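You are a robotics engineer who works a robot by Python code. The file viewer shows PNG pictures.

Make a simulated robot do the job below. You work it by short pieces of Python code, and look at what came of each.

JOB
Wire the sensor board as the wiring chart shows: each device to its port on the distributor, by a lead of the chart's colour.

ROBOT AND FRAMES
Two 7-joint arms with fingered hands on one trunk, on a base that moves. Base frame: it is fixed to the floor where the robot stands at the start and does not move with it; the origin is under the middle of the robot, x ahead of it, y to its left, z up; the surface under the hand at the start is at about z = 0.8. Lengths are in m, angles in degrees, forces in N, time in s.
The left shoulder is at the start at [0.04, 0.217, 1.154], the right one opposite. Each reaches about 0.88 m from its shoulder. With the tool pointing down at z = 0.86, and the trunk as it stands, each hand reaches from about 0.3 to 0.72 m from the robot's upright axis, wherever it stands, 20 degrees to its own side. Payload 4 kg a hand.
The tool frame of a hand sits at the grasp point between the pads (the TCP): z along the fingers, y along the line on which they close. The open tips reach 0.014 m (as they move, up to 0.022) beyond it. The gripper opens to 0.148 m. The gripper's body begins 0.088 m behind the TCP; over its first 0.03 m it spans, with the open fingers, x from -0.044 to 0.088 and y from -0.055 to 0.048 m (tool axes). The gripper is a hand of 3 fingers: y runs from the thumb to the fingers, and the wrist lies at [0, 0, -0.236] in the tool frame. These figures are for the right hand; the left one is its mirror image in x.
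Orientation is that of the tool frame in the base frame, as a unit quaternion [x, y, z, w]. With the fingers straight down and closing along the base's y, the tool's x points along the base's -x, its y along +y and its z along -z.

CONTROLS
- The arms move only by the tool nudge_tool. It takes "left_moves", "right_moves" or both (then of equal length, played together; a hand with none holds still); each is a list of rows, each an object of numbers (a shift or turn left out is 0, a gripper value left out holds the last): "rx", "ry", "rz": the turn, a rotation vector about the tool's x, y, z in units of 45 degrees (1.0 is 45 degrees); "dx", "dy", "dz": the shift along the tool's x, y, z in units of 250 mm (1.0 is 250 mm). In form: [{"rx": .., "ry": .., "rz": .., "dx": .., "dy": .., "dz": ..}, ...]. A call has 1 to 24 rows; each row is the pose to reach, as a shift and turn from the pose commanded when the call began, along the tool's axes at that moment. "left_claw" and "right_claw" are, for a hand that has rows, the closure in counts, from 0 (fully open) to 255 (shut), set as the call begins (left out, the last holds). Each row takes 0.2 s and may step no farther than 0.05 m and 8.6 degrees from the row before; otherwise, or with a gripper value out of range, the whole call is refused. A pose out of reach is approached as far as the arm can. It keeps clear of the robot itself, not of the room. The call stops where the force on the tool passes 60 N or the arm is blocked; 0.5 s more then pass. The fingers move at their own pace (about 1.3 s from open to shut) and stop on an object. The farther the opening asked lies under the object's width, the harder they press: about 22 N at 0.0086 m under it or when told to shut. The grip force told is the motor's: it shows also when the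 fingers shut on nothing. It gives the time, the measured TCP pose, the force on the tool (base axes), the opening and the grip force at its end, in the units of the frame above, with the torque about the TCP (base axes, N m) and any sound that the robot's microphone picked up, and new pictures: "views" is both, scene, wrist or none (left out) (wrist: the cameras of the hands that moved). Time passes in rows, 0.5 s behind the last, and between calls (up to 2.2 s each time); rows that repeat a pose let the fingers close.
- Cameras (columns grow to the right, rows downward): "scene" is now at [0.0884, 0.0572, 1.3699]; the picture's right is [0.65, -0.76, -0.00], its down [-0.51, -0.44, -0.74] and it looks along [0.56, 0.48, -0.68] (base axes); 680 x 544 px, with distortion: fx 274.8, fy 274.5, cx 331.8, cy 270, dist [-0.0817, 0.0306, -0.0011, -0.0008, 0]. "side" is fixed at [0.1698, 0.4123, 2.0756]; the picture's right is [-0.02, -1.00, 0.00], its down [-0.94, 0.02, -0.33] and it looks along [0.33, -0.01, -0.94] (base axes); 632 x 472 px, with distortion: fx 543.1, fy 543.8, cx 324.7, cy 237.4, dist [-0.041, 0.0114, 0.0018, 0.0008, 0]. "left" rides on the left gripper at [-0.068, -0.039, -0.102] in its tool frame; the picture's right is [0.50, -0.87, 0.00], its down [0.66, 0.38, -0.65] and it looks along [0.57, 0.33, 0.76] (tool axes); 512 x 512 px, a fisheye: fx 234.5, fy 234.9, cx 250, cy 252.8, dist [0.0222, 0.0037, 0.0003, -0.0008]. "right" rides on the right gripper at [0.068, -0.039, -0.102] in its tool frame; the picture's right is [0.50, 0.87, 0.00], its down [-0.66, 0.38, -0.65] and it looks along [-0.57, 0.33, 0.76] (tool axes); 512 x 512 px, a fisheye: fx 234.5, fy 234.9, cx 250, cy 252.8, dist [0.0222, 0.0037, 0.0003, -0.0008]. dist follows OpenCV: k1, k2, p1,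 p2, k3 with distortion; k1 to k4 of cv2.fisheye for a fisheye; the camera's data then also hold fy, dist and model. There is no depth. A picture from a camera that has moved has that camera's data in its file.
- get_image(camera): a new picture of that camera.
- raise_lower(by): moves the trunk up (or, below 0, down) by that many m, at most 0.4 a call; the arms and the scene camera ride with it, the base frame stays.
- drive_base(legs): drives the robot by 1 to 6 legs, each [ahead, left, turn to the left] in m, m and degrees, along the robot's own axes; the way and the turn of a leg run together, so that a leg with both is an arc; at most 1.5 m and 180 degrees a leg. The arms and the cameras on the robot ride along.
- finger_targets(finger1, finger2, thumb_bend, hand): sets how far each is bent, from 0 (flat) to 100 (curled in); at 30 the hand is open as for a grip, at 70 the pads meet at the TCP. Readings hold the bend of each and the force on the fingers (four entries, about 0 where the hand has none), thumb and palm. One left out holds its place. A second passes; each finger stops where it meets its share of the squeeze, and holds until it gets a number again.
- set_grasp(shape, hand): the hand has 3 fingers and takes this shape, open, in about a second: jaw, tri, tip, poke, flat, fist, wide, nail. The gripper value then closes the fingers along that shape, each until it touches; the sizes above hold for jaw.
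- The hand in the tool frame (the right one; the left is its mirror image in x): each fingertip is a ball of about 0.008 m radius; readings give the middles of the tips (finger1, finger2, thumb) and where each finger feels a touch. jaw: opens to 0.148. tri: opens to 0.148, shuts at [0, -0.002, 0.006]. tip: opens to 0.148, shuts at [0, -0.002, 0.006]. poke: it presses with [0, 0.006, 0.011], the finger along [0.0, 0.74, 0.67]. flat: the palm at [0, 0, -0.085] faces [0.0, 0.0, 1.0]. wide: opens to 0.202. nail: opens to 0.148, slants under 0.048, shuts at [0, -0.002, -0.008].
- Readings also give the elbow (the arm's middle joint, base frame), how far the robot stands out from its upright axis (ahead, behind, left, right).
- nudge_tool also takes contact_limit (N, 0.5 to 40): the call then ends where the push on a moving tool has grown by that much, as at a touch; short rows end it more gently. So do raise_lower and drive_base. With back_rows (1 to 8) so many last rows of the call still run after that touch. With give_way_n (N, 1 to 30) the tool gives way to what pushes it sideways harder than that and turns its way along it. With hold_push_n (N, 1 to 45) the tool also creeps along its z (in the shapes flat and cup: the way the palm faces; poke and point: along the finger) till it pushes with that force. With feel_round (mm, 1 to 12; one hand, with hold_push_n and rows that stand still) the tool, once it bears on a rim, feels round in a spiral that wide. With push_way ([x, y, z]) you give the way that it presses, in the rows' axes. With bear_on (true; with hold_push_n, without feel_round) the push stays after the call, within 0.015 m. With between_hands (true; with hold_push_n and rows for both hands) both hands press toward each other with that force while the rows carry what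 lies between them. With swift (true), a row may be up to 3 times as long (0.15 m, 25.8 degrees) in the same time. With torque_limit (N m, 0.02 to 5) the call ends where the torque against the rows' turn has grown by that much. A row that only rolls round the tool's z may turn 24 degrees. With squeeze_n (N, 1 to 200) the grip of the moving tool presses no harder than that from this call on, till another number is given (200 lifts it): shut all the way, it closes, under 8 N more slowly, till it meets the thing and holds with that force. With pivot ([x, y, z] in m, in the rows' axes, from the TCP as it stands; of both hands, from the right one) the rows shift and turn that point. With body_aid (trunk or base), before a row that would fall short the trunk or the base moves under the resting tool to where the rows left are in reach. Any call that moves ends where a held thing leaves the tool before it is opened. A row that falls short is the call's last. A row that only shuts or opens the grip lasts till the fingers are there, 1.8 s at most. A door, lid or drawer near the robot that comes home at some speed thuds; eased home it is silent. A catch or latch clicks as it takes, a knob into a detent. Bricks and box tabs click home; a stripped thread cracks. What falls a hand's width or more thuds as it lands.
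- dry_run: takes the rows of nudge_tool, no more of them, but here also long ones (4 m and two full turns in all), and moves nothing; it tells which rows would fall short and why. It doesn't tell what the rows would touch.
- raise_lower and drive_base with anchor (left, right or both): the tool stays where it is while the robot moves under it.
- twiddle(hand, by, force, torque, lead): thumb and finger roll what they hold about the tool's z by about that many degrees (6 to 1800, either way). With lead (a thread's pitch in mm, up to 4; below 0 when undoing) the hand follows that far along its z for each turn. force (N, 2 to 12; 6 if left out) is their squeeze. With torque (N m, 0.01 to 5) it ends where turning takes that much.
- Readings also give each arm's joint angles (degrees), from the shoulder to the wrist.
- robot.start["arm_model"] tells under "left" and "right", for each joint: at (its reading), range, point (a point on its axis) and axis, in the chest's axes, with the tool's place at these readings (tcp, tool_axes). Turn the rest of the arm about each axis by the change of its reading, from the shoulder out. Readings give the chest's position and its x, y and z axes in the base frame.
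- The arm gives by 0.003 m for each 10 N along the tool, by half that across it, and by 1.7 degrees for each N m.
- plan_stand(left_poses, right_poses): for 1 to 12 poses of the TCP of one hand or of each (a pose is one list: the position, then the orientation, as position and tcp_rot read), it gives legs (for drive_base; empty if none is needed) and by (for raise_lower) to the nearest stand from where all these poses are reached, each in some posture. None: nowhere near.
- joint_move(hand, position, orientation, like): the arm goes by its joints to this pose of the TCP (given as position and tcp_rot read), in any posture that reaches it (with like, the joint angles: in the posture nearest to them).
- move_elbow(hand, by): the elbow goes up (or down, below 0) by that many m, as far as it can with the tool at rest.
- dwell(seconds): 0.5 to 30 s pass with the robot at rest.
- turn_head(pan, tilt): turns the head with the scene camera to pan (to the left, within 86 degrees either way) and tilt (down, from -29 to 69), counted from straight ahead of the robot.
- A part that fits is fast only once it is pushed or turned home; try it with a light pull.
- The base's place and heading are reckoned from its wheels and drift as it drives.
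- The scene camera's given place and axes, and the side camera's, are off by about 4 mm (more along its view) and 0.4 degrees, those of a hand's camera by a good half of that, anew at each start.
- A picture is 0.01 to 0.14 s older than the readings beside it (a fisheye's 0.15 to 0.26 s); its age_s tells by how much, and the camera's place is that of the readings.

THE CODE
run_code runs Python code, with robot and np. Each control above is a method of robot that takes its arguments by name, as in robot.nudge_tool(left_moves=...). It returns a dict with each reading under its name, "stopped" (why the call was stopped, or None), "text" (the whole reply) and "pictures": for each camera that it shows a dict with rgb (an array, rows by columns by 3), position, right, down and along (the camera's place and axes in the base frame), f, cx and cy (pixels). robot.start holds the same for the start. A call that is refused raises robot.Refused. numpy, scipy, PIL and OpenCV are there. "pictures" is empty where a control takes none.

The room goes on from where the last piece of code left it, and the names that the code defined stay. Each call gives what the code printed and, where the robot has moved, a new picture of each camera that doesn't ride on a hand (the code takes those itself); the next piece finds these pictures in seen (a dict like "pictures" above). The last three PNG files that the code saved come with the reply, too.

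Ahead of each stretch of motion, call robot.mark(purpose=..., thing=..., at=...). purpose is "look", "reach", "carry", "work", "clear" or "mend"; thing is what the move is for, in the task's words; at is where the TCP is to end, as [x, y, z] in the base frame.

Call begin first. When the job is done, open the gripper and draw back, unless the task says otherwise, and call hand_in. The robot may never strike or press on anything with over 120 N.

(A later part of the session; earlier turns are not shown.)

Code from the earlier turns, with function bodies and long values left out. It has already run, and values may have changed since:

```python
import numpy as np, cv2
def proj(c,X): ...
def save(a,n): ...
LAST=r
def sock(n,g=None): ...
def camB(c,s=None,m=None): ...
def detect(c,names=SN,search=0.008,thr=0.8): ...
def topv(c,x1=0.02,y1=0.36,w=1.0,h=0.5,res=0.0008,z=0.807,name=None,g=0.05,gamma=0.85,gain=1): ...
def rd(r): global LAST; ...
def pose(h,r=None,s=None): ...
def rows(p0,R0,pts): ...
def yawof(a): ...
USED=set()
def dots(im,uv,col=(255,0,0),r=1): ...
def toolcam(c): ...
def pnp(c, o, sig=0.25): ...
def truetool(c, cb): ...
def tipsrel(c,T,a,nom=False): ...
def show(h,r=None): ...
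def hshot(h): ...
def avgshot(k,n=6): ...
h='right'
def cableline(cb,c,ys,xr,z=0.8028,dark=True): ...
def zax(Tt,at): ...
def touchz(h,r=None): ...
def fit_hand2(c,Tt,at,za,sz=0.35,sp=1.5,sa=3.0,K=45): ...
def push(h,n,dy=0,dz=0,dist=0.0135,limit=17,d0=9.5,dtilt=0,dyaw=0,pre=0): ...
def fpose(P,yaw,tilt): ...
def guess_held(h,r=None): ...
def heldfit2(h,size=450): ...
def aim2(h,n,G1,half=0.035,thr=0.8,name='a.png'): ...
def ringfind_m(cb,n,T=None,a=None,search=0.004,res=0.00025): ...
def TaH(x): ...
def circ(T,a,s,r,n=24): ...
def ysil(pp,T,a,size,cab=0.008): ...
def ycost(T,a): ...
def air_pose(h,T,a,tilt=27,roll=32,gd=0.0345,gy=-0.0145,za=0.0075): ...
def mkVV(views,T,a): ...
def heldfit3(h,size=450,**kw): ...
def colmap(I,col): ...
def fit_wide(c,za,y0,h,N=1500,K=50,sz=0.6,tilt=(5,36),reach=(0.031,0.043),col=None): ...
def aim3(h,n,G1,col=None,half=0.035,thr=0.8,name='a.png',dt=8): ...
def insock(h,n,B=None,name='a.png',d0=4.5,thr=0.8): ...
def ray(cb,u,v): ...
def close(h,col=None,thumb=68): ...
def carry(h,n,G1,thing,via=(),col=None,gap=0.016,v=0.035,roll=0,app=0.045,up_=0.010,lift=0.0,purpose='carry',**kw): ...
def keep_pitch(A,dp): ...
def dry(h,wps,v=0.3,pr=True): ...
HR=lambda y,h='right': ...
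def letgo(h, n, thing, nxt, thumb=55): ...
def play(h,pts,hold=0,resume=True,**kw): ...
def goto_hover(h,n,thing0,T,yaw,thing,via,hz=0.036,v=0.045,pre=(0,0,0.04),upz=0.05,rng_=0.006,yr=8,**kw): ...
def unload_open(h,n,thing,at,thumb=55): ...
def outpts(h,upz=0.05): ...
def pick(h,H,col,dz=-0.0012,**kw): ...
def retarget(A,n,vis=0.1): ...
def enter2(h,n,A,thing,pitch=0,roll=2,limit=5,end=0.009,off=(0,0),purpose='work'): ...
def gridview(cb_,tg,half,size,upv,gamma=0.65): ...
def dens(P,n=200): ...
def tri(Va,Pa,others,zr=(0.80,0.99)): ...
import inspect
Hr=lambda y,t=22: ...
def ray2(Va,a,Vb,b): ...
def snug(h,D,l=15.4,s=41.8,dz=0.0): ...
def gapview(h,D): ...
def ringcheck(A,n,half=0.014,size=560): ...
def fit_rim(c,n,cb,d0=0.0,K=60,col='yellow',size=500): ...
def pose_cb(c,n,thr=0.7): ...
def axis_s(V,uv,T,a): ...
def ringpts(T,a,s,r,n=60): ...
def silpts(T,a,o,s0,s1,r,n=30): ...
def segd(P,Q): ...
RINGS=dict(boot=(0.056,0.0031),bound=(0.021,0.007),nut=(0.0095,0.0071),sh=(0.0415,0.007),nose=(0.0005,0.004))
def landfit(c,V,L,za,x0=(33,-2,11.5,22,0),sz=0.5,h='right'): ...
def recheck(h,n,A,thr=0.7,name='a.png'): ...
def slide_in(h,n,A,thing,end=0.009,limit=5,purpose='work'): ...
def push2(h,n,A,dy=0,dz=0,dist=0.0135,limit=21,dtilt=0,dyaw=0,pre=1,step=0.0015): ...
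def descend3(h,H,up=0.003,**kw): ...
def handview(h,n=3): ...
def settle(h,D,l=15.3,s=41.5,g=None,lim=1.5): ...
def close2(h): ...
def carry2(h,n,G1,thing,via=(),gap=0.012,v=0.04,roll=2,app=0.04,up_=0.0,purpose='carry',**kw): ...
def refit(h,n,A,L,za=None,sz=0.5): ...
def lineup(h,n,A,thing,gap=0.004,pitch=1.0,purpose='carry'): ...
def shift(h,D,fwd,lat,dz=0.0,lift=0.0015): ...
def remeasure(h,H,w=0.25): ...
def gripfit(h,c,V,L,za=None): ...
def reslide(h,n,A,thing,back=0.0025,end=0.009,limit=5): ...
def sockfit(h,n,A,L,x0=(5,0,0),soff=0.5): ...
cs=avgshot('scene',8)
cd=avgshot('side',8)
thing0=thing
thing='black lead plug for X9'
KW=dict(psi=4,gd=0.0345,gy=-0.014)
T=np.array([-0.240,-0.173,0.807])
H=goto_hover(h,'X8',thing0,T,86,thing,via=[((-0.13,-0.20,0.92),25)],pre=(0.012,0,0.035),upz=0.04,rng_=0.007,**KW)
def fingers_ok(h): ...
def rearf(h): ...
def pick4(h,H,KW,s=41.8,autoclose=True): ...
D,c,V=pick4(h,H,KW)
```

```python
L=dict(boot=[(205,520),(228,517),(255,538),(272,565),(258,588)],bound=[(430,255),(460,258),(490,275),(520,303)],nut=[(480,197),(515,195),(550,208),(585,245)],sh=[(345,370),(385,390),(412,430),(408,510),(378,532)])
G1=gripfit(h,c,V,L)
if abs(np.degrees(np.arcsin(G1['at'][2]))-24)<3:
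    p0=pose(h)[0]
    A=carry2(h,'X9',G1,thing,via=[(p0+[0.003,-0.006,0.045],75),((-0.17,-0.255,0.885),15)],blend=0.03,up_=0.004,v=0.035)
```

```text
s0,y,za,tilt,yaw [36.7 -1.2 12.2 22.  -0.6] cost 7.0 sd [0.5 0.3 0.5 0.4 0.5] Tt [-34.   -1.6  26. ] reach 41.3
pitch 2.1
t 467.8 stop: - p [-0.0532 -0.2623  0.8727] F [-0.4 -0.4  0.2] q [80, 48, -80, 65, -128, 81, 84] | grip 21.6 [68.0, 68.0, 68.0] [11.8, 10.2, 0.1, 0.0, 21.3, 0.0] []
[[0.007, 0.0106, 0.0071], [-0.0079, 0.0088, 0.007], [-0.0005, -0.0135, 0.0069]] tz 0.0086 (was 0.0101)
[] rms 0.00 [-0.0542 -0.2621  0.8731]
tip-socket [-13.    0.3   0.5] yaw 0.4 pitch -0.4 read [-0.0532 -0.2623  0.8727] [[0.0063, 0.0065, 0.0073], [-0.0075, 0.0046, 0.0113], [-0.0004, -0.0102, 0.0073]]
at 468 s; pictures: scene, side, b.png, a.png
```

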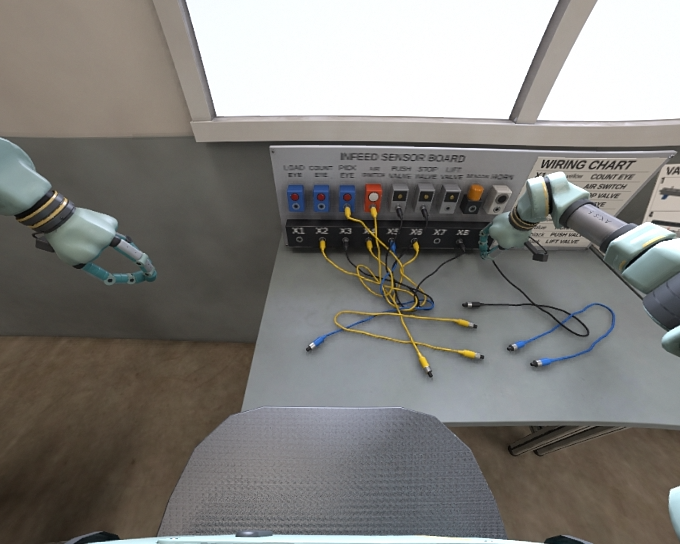

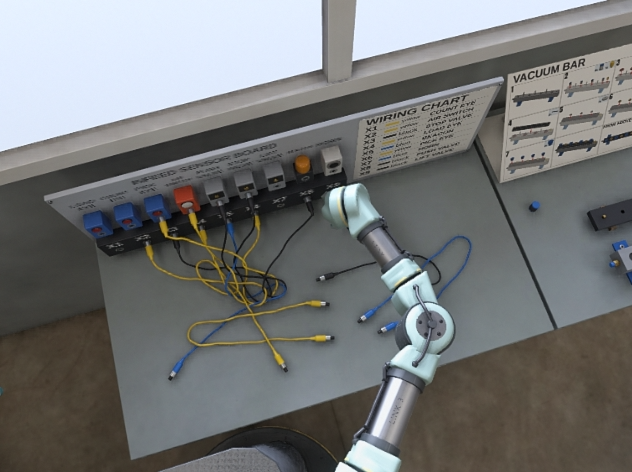

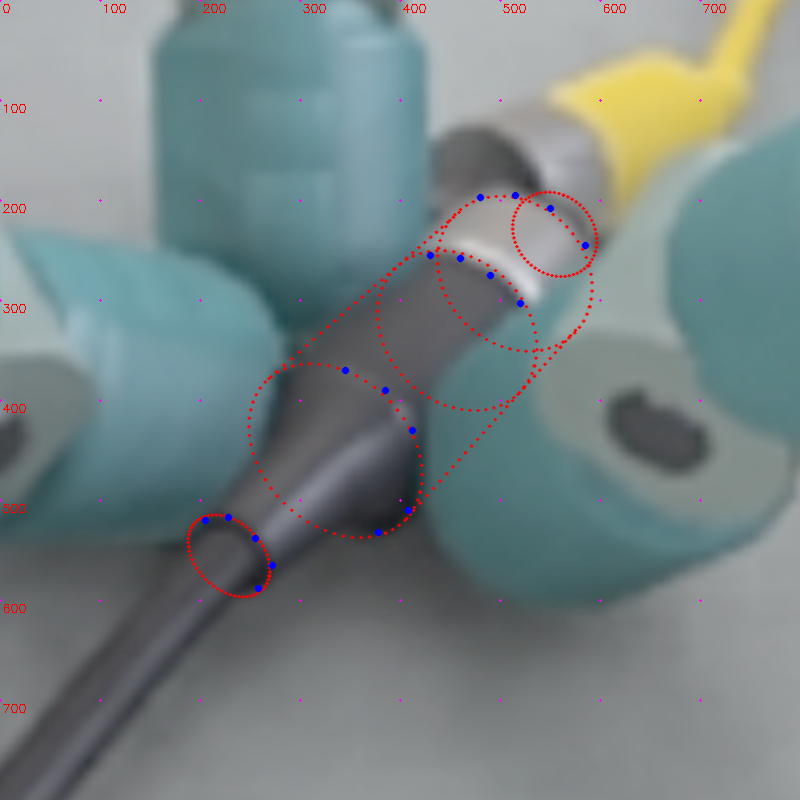

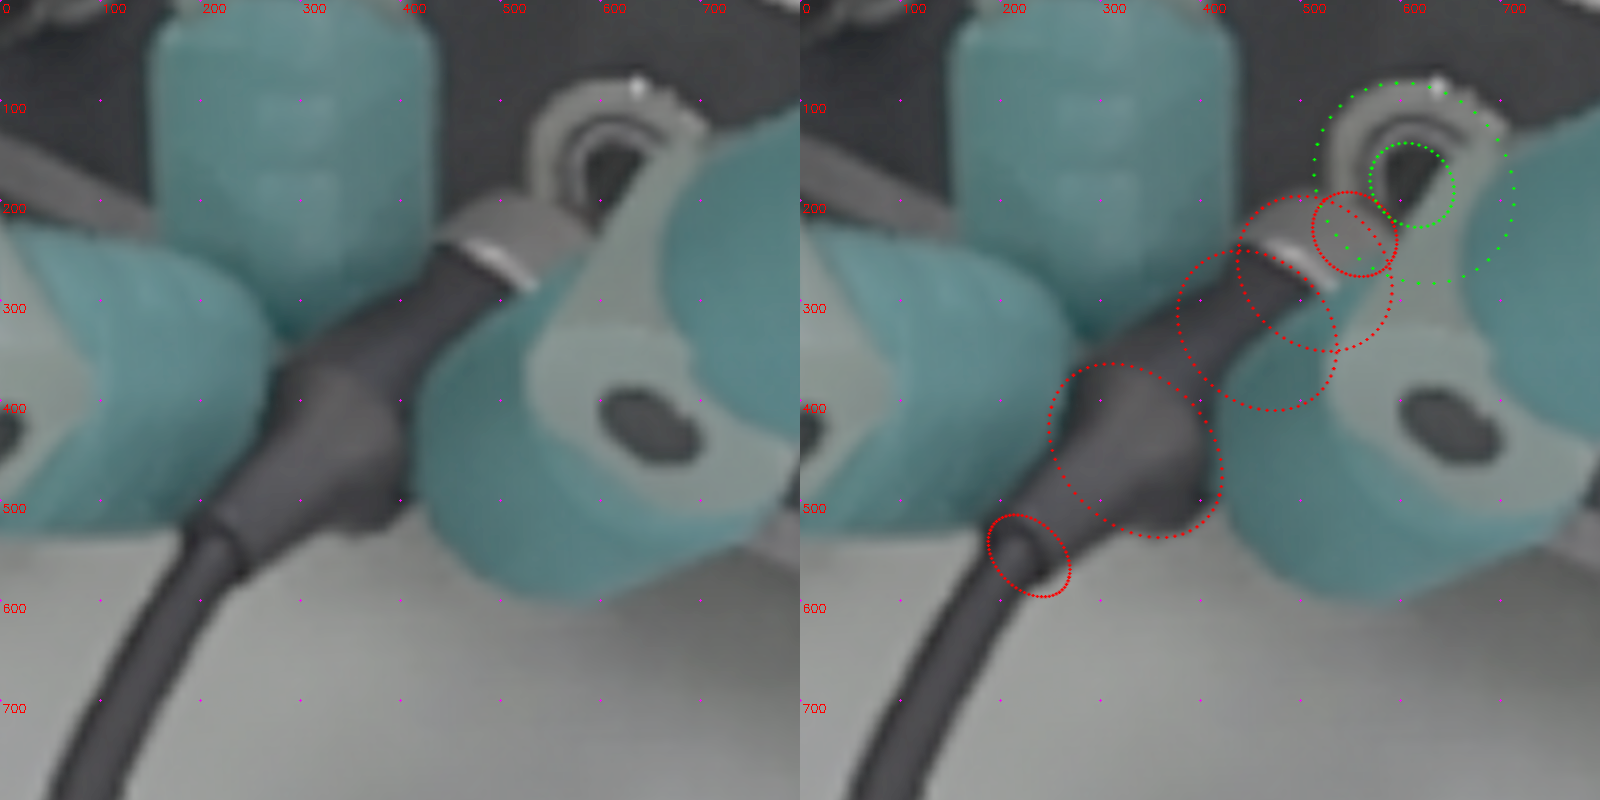

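```python
c=A['c']; im=cv2.resize(c['rgb'],(1024,1024),interpolation=cv2.INTER_CUBIC); cbb=camB(c)
for k in ['X1','X7','X8','X9','D1','D2','D7','D8','D9']:
    q=proj(cbb,sock(k))[0]*2+0.5; cv2.circle(im,(int(q[0]),int(q[1])),3,(255,0,0),-1); cv2.putText(im,k,(int(q[0])+5,int(q[1])),0,0.6,(255,0,0),1)
save(im,'a.png'); print({k:(round(f['sc'],2),np.round(f['d']*1000,1)) for k,f in detect(c,search=0.005,thr=0.4).items()})
```

```text
{'X8': (0.43, array([ 0. , -1.4,  0.8]))}
at 468 s; pictures: a.png
```

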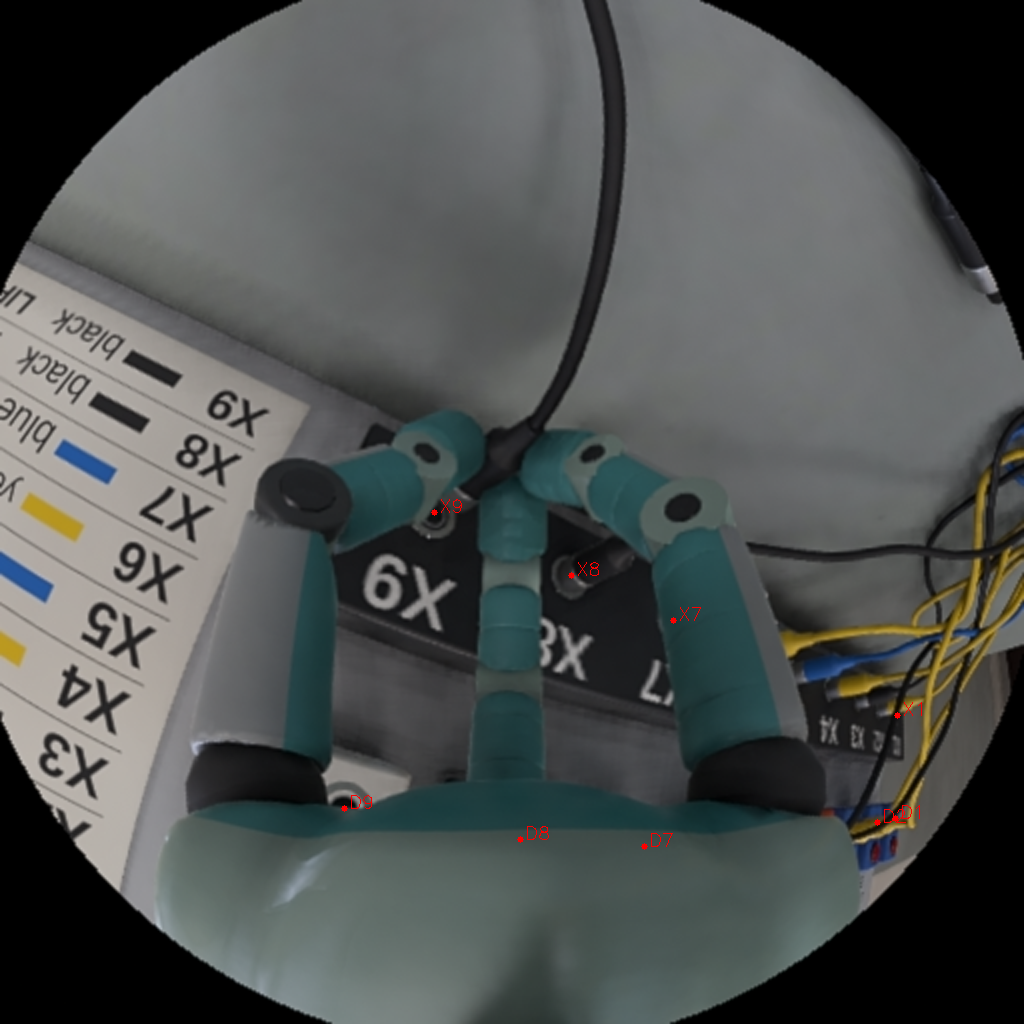

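```python
THUMB=[(405,410),(460,325),(530,262),(588,205),(638,138),(695,118),(800,85),(800,620),(560,620),(425,550)]
src=inspect.getsource(ringfind_m).replace('def ringfind_m(cb,n,T=None,a=None,search=0.004,res=0.00025):','def ringfind_p(cb,n,T=None,a=None,search=0.004,res=0.00025,poly=None):').replace("    m=cv2.dilate(m,np.ones((4,4),np.uint8))","    if poly is not None: cv2.fillPoly(m,[np.round(poly).astype(np.int32)],1)\n    m=cv2.dilate(m,np.ones((3,3),np.uint8))")
exec(src)
def recheck(h,n,A,thr=0.7,name='a.png',c=None,use=True):
    if c is None: c=hshot(h); c=dict(c,rgb=avgshot(h,4)['rgb'])
    sx=1 if h=='right' else -1
    o={k:f for k,f in detect(c,search=0.005,thr=thr).items() if k not in USED and k!=n}; cb,d,rms=pnp(c,o)
    if len(o)<2:
        sh=0.5*(pose(h,c['r'])[0]-toolcam(c)[0]); cb=dict(cb,position=cb['position']+[sh[0],0,0])
    p,R=truetool(c,cb); mk=lambda cb,p,R:gridview(cb,p+R@[-0.004*sx,-0.002,0.014],0.03,800,-R[:,2],gamma=0.55); V=mk(cb,p,R)
    poly=proj(cb,np.array([o_+0.15*d_ for o_,d_ in [V[2](u if sx>0 else 800-u,v) for u,v in THUMB]]))
    f=ringfind_p(cb,n,p+R@A['Tt'],R@A['at'],poly=poly); print(list(o),'rms %.2f'%rms,'tcp',p,'| ring',None if f is None else (np.round(f['d']*1000,1),round(f['sc'],2),round(f['vis'],2)))
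    if use and f is not None and f['sc']>0.8 and f['vis']>0.2:
        w=1.0 if len(o)<2 else 0.6; cb=dict(cb,position=cb['position']-w*f['d']); p,R=truetool(c,cb); V=mk(cb,p,R)
    T,a=p+R@A['Tt'],R@A['at']
    print('tip-socket',np.round((T-sock(n))*1000,1),'yaw %.1f pitch %.1f'%(yawof(a),np.degrees(np.arcsin(a[2]))),'read',pose(h)[0],LAST.get(h+'_touch'))
    im=V[0].copy(); an=np.linspace(0,6.28,40)
    for v in RINGS.values(): dots(im,V[1](ringpts(T,a,*v)))
    for r_ in (0.010,0.0042): dots(im,V[1](sock(n)+r_*np.c_[0*an,np.cos(an),np.sin(an)]),(0,255,0))
    save(np.hstack([V[0],im]),name); return dict(A,c=c,cb=cb,p=p,R=R,T=T,a=a)
A=recheck(h,'X9',G1,c=A['c'])
L=dict(boot=[(187,530),(205,515),(235,533),(252,565),(238,585)],bound=[(437,246),(462,248),(495,268),(522,293)],nut=[(480,193),(515,189),(550,202),(585,232)],sh=[(320,366),(355,370),(330,533),(360,535),(395,520),(410,495)])
A1=refit(h,'X9',A,L,za=0.0113)
```

```text
[] rms 0.00 tcp [-0.0537 -0.2621  0.8731] | ring (array([ 0. , -1.1,  1.3]), 0.89, 0.34)
tip-socket [-12.5   1.3  -0.8] yaw 0.4 pitch -0.4 read [-0.0532 -0.2623  0.8727] [[0.0063, 0.0065, 0.0073], [-0.0075, 0.0046, 0.0113], [-0.0004, -0.0102, 0.0073]]
s0,y,za,tilt,yaw [36.3 -1.1 11.5 20.7 -2.3] cost 8.5 sd [0.4 0.2 0.5 0.4 0.5] Tt [-33.9  -2.6  24.3] reach 40.4
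tip-socket [-13.2   0.4   0.7] yaw -1.3 pitch 1.0
at 468 s; pictures: a.png, b.png
```

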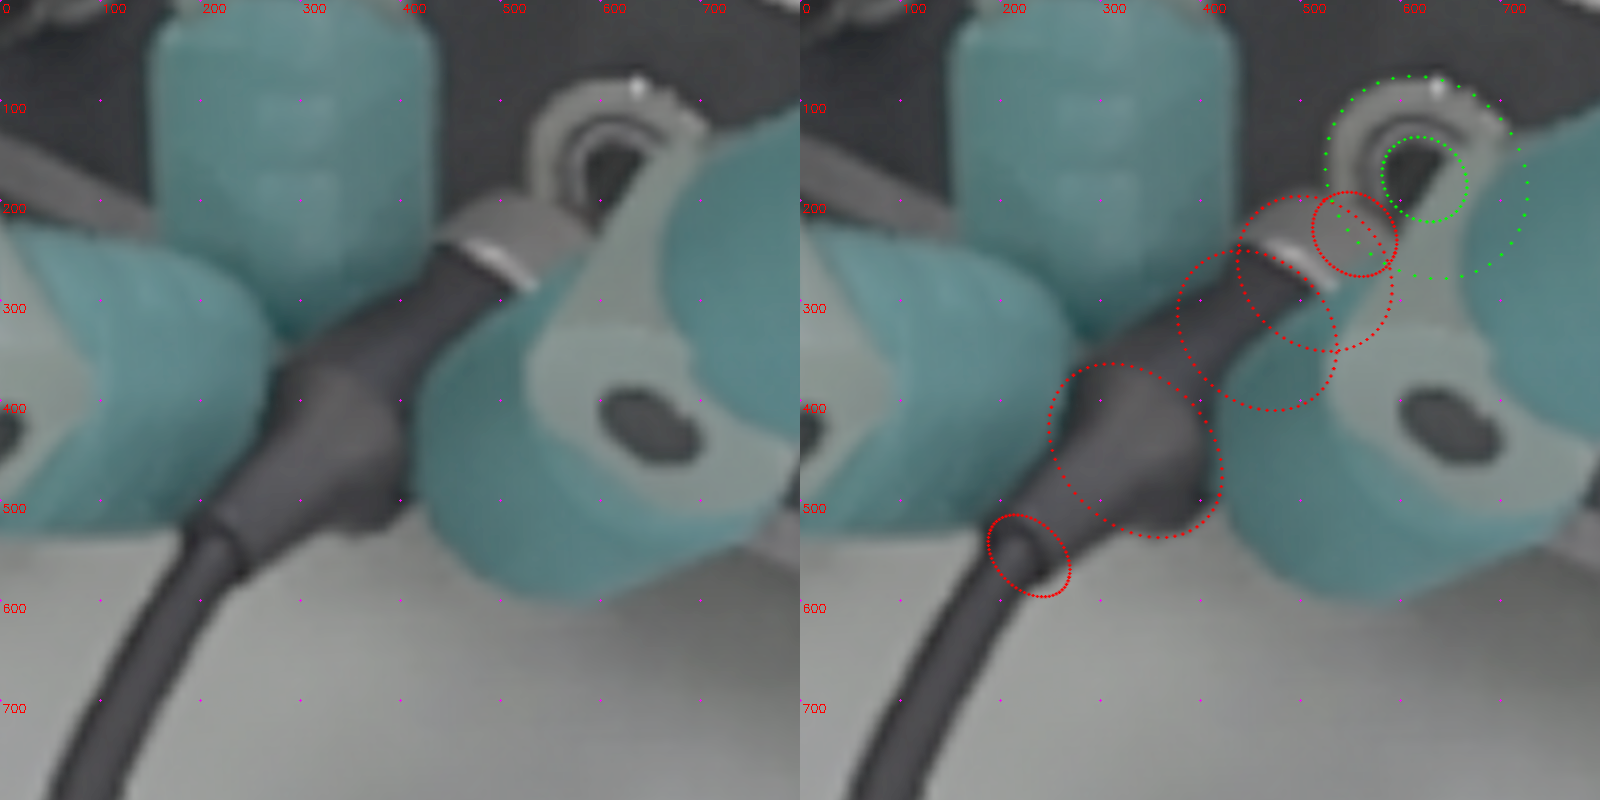

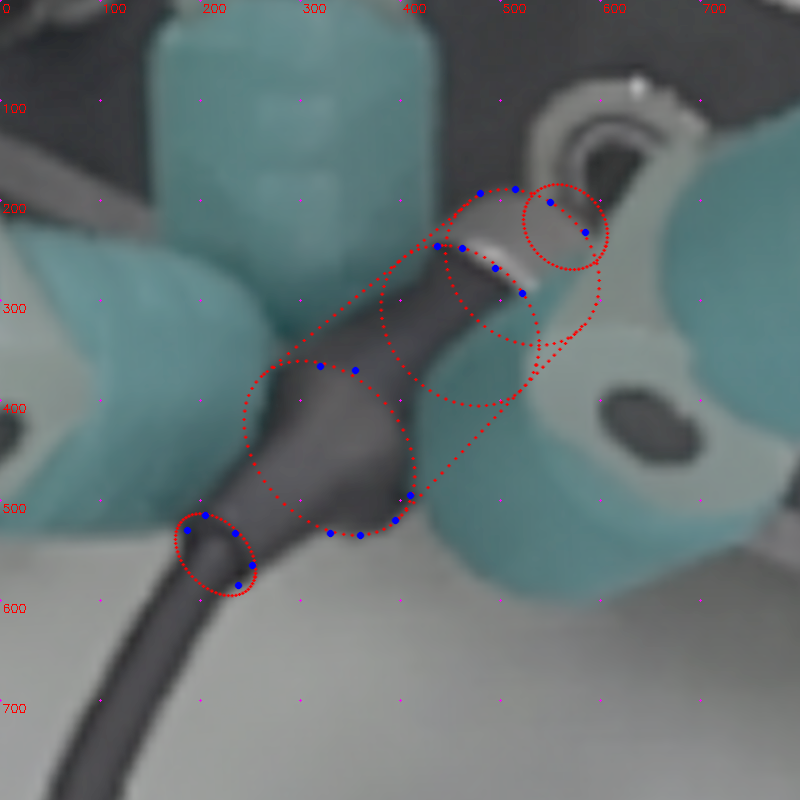

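```python
RINGS['nut']=(0.0092,0.0076)
A1=refit(h,'X9',A,L,za=0.0113)
```

```text
s0,y,za,tilt,yaw [36.1 -1.2 11.6 21.6 -2.2] cost 9.3 sd [0.4 0.2 0.5 0.4 0.5] Tt [-33.5  -2.6  24.8] reach 40.4
tip-socket [-13.3   0.4   0.2] yaw -1.2 pitch 0.2
at 468 s; pictures: b.png
```

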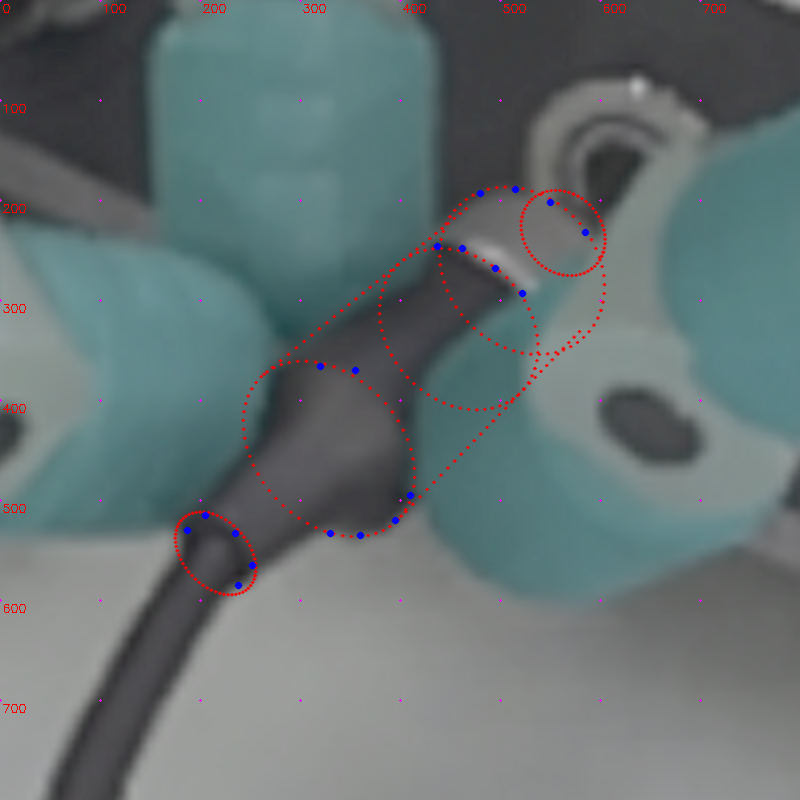

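```python
A2=lineup(h,'X9',A1,thing,gap=0.0045,pitch=0.7)
```

```text
move [ 8.7 -1.3 -0.5] turn 1.3 tilt 22.2
t 468.6 stop: - p [-0.0445 -0.264   0.8733] F [ 0.6 -1.  -1. ] q [80, 47, -80, 62, -128, 80, 81] | grip 21.8 [68.0, 68.0, 68.0] [11.8, 10.0, 0.1, 0.0, 21.3, 0.1] []
[] rms 0.00 tcp [-0.0442 -0.2641  0.8736] | ring (array([ 0. , -0.8, -0.3]), 0.96, 0.19)
tip-socket [-3.7 -2.1  2.6] yaw -0.3 pitch 1.1 read [-0.0445 -0.264   0.8733] [[0.0053, 0.0063, 0.0082], [-0.0081, 0.0037, 0.0121], [-0.0006, -0.0101, 0.0082]]
at 469 s; pictures: scene, side, a.png
```

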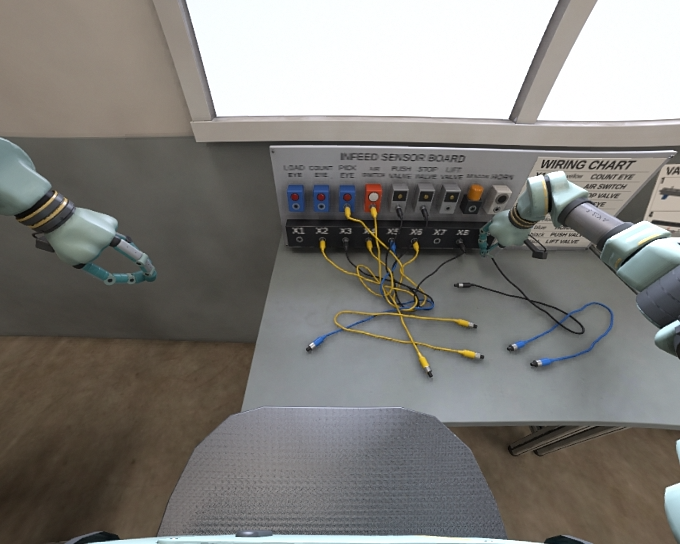

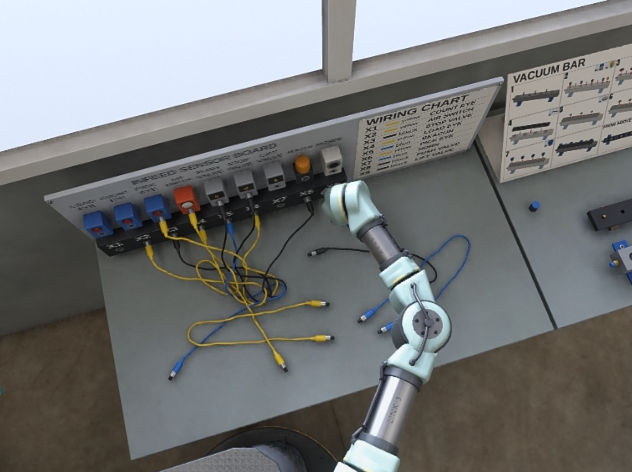

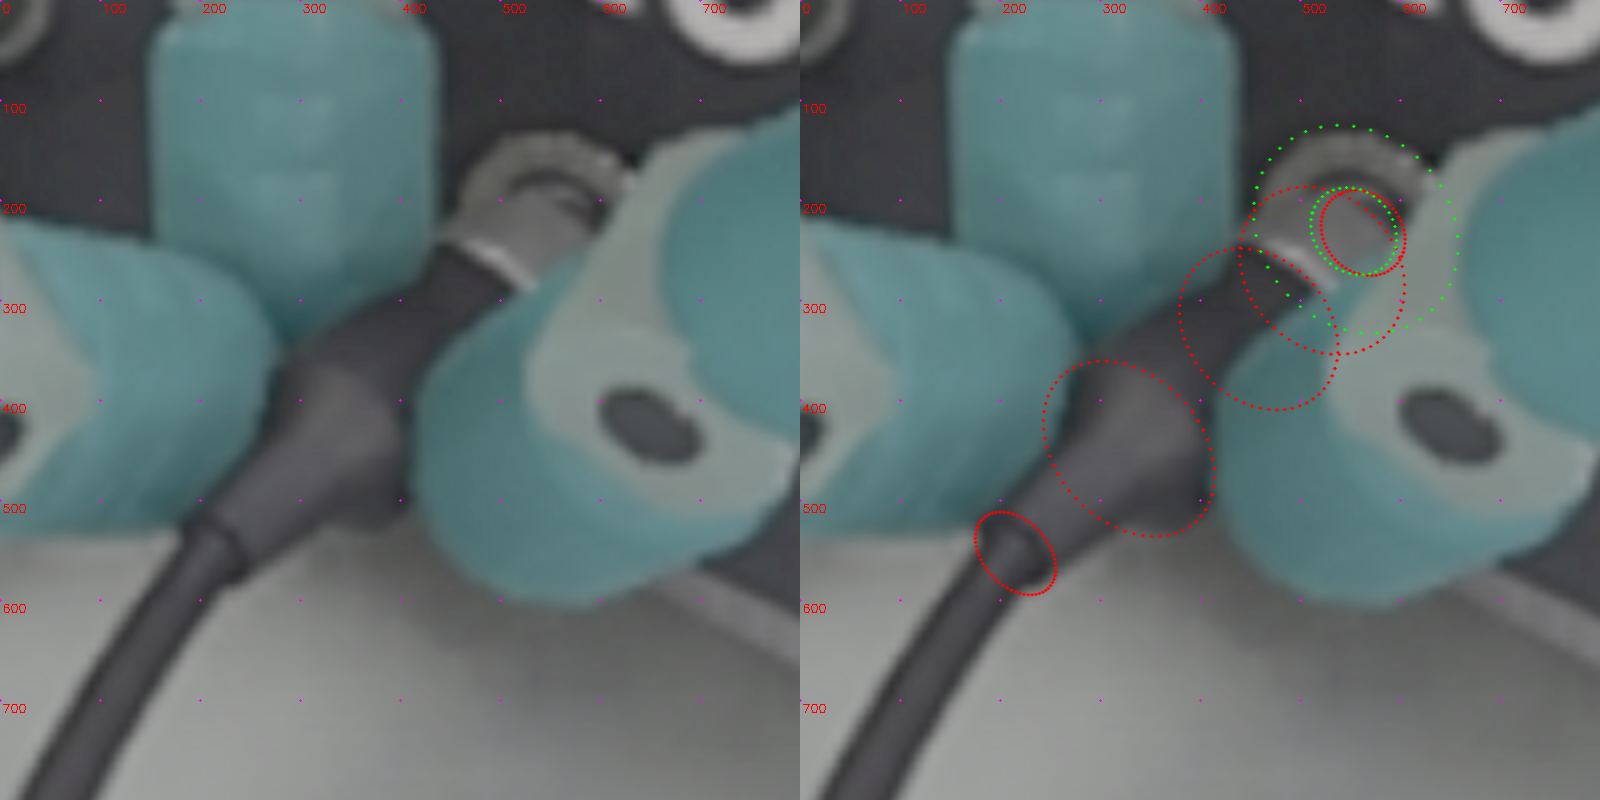

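```python
A3=recheck(h,'X9',A1); print(LAST['clock'])
```

```text
[] rms 0.00 tcp [-0.044  -0.2646  0.8748] | ring (array([ 0. , -1.3,  1. ]), 0.95, 0.2)
tip-socket [-3.4 -2.6  3.8] yaw -0.3 pitch 1.1 read [-0.0445 -0.264   0.8733] [[0.0053, 0.0063, 0.0082], [-0.0081, 0.0037, 0.0121], [-0.0006, -0.0101, 0.0082]]
468.6
at 469 s; pictures: a.png
```

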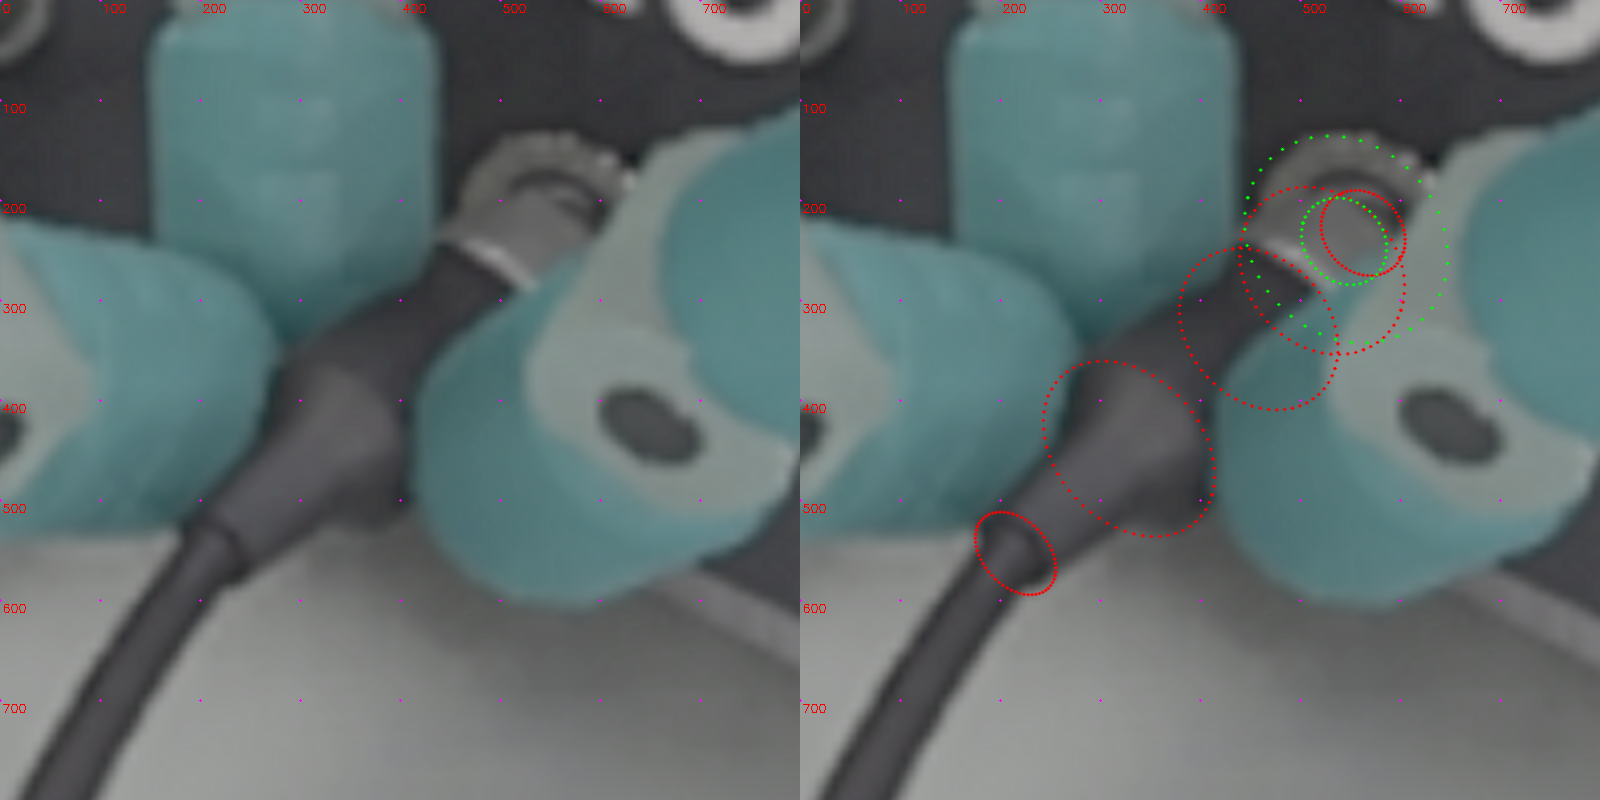

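```python
def fixvis():
    global recheck
    pass
_re=recheck
def recheck(h,n,A,thr=0.7,name='a.png',c=None,use=True):
    if c is None: c=hshot(h); c=dict(c,rgb=avgshot(h,4)['rgb'])
    sx=1 if h=='right' else -1
    o={k:f for k,f in detect(c,search=0.005,thr=thr).items() if k not in USED and k!=n}; cb,d,rms=pnp(c,o)
    if len(o)<2:
        sh=0.5*(pose(h,c['r'])[0]-toolcam(c)[0]); cb=dict(cb,position=cb['position']+[sh[0],0,0])
    p,R=truetool(c,cb); mk=lambda cb,p,R:gridview(cb,p+R@[-0.004*sx,-0.002,0.014],0.03,800,-R[:,2],gamma=0.55); V=mk(cb,p,R)
    poly=proj(cb,np.array([o_+0.15*d_ for o_,d_ in [V[2](u if sx>0 else 800-u,v) for u,v in THUMB]]))
    f=ringfind_p(cb,n,p+R@A['Tt'],R@A['at'],poly=poly); print(list(o),'rms %.2f'%rms,'tcp',p,'| ring',None if f is None else (np.round(f['d']*1000,1),round(f['sc'],2),round(f['vis'],2)))
    if use and f is not None and f['sc']>0.82 and f['vis']>0.12:
        w=1.0 if len(o)<2 else 0.6; cb=dict(cb,position=cb['position']-w*f['d']); p,R=truetool(c,cb); V=mk(cb,p,R)
    else: print('  ring not used')
    T,a=p+R@A['Tt'],R@A['at']
    print('tip-socket',np.round((T-sock(n))*1000,1),'yaw %.1f pitch %.1f'%(yawof(a),np.degrees(np.arcsin(a[2]))),'read',pose(h)[0],LAST.get(h+'_touch'))
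    im=V[0].copy(); an=np.linspace(0,6.28,40)
    for v in RINGS.values(): dots(im,V[1](ringpts(T,a,*v)))
    for r_ in (0.010,0.0042): dots(im,V[1](sock(n)+r_*np.c_[0*an,np.cos(an),np.sin(an)]),(0,255,0))
    save(np.hstack([V[0],im]),name); return dict(A,c=c,cb=cb,p=p,R=R,T=T,a=a)
def trim(h,n,A,e,fwd=0.001):
    p0,R0=pose(h); rd(robot.nudge_tool(**{h+'_moves':rows(p0,R0,[(p0+[fwd,-e[0]*0.001,-e[1]*0.001],R0)])})); show(h); return recheck(h,n,A)
A4=trim(h,'X9',A3,(-1.3,2.6))
```

```text
t 469.7 stop: - p [-0.0438 -0.2607  0.8699] F [ 0.8 -0.1 -0.8] q [80, 47, -80, 62, -128, 80, 82] | grip 21.5 [68.0, 68.0, 68.0] [11.8, 10.0, 0.0, 0.0, 21.3, 0.1] []
[] rms 0.00 tcp [-0.0434 -0.2621  0.8714] | ring (array([ 0. ,  0.1, -0.7]), 0.95, 0.19)
tip-socket [-2.8 -0.2  1.1] yaw -0.3 pitch 1.2 read [-0.0438 -0.2607  0.8699] [[0.0061, 0.0058, 0.0085], [-0.0078, 0.0037, 0.0119], [0.0006, -0.0101, 0.008]]
at 470 s; pictures: scene, side, a.png
```

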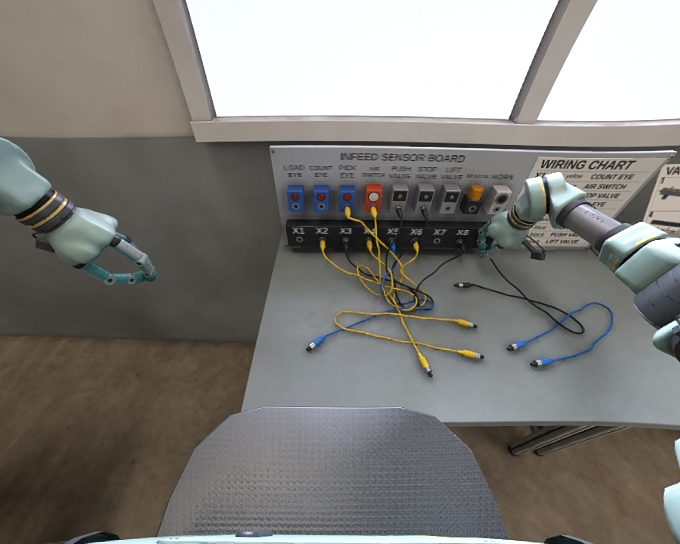

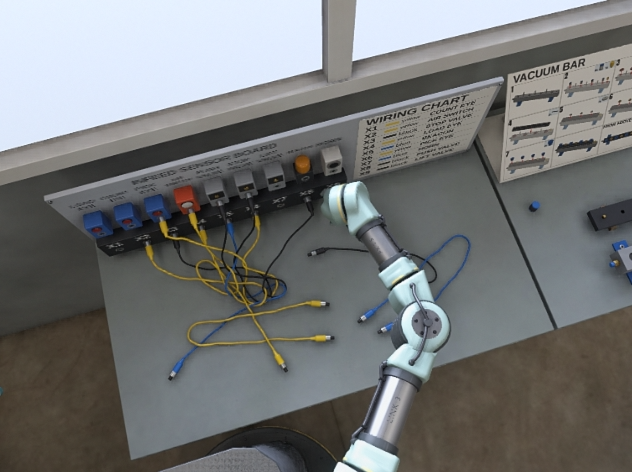

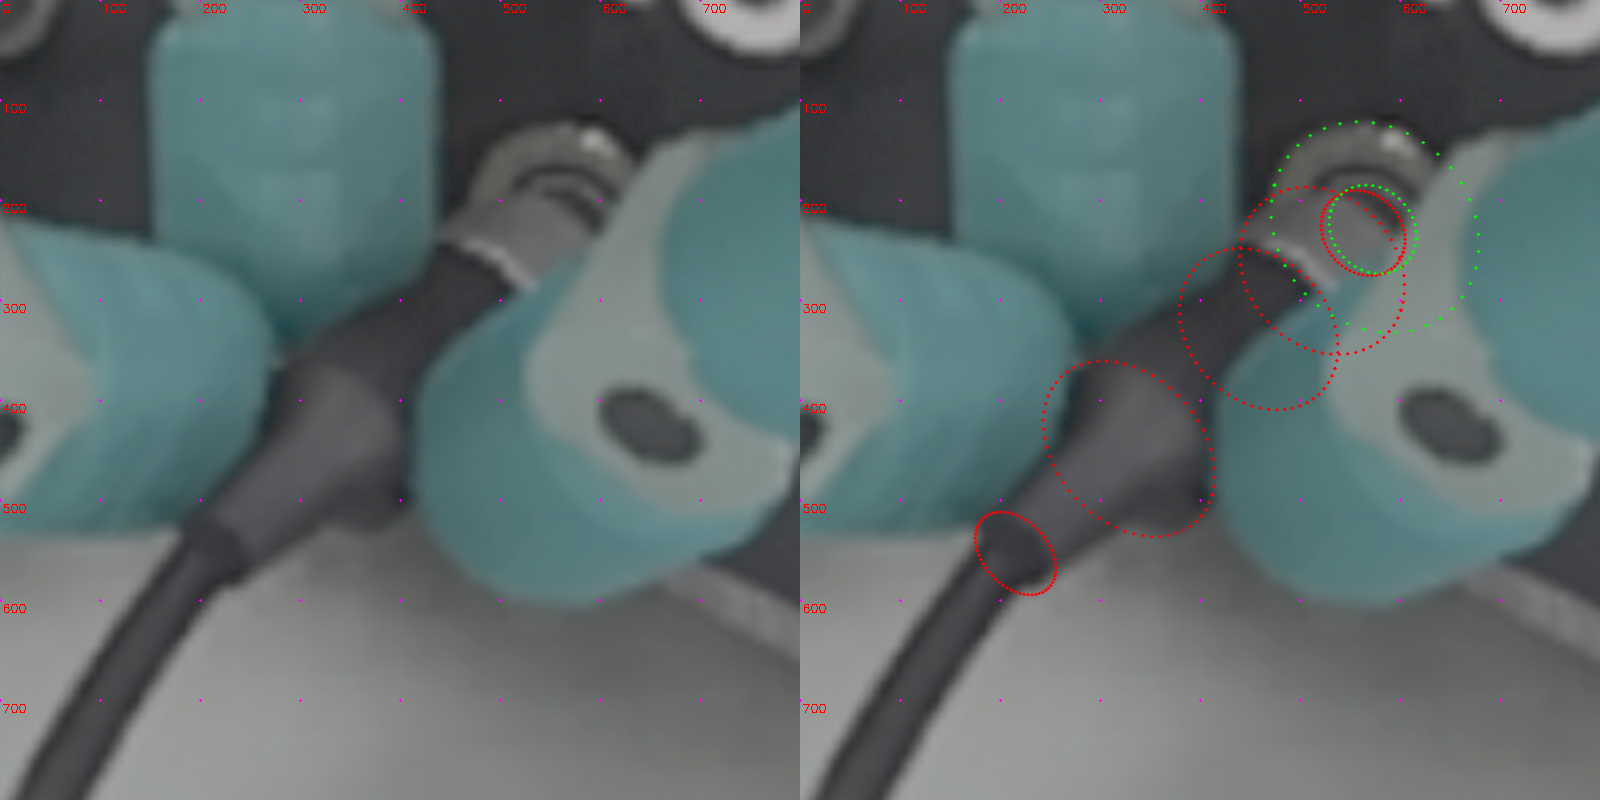

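```python
A4['T']=sock('X9')+np.array([-0.0028,-0.0001,0.0010])
A5=slide_in(h,'X9',A4,thing)
```

```text
t 472.3 stop: stopped in row 9 (right hand): the force on the tool changed by as much as  p [-0.034  -0.2619  0.8678] F [-3.   0.1  0.3] q [80, 45, -80, 58, -127, 79, 80] | grip 18.6 [68.0, 69.0, 67.0] [10.1, 8.8, 0.0, 0.1, 18.8, 0.0] []
stopped in row 9 (right hand): the force on the tool changed by as much as was asked; the commanded pose now lies on the row's line, as far along as the tool got
[] rms 0.00 tcp [-0.0341 -0.2619  0.8685] | ring (array([ 0. , -1.1,  0.1]), 0.91, 0.19)
tip-socket [ 6.4  1.1 -2.8] yaw -0.5 pitch 0.8 read [-0.034  -0.2619  0.8678] [[0.0079, 0.0022, 0.0084], [-0.0058, 0.002, 0.0126], [0.0004, -0.0121, 0.0091]]
at 472 s; pictures: scene, side, a.png
```

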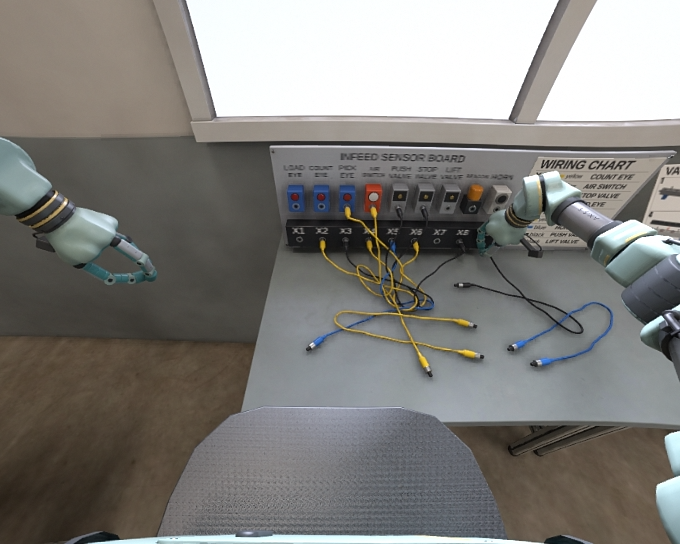

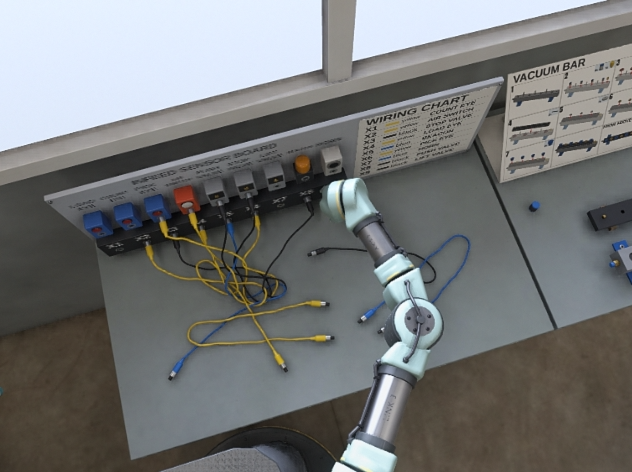

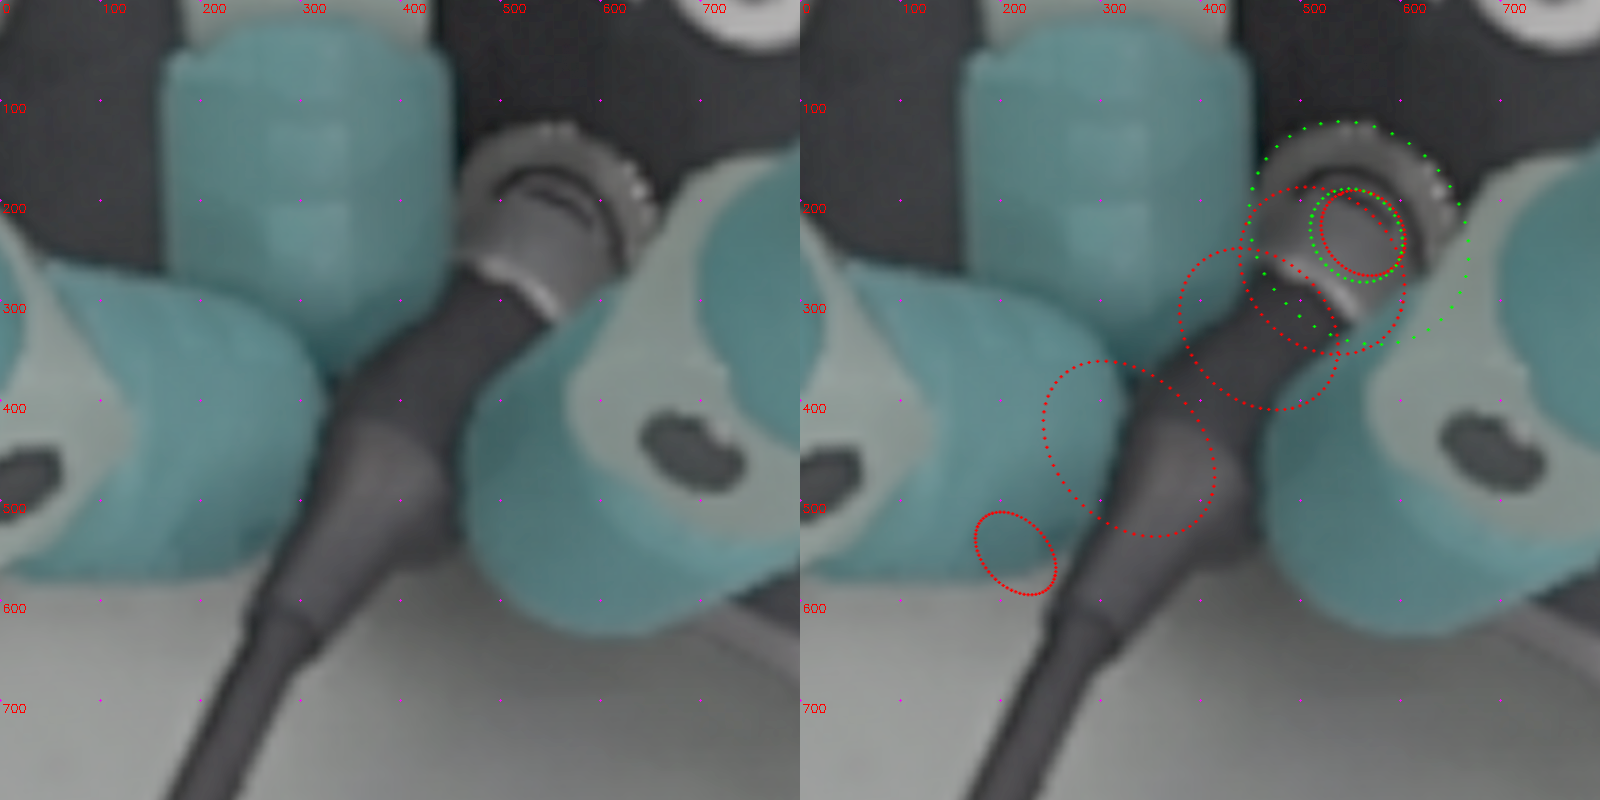

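```python
A5=recheck(h,'X9',A4); print(LAST[h+'_fingertips'])
L=dict(boot=[(247,625),(265,603),(295,615),(320,648),(305,668)],bound=[(465,278),(495,280),(525,298),(548,325)],nut=[(530,195),(565,205),(592,228)],sh=[(350,430),(390,432),(430,465),(405,568),(435,565)])
B=sockfit(h,'X9',A5,L); B2=refit(h,'X9',A5,L,za=0.0121)
```

```text
[] rms 0.00 tcp [-0.0341 -0.2619  0.8685] | ring (array([ 0. , -1.1,  0.1]), 0.91, 0.19)
tip-socket [ 6.4  1.1 -2.8] yaw -0.5 pitch 0.8 read [-0.034  -0.2619  0.8678] [[0.0079, 0.0022, 0.0084], [-0.0058, 0.002, 0.0126], [0.0004, -0.0121, 0.0091]]
[[0.0086, 0.0061, 0.0066], [-0.0061, 0.0066, 0.0066], [0.0001, -0.0179, 0.0079]]
depth,yaw,pitch,y,z [ 5.4  5.7  6.7  0.7 -1.4] cost 21.4 sd [0.8 0.5 0.7 0.4 0.4] in hand [-33.4  -2.5  22.5] [-0.962  0.064  0.267] za 13.2
s0,y,za,tilt,yaw [34.6 -4.6 13.1 15.9  4.5] cost 17.8 sd [0.4 0.2 0.5 0.5 0.6] Tt [-33.1  -1.9  22.5] reach 37.8
tip-socket [ 5.1  1.8 -0.9] yaw 6.5 pitch 6.3
at 472 s; pictures: a.png, b.png
```

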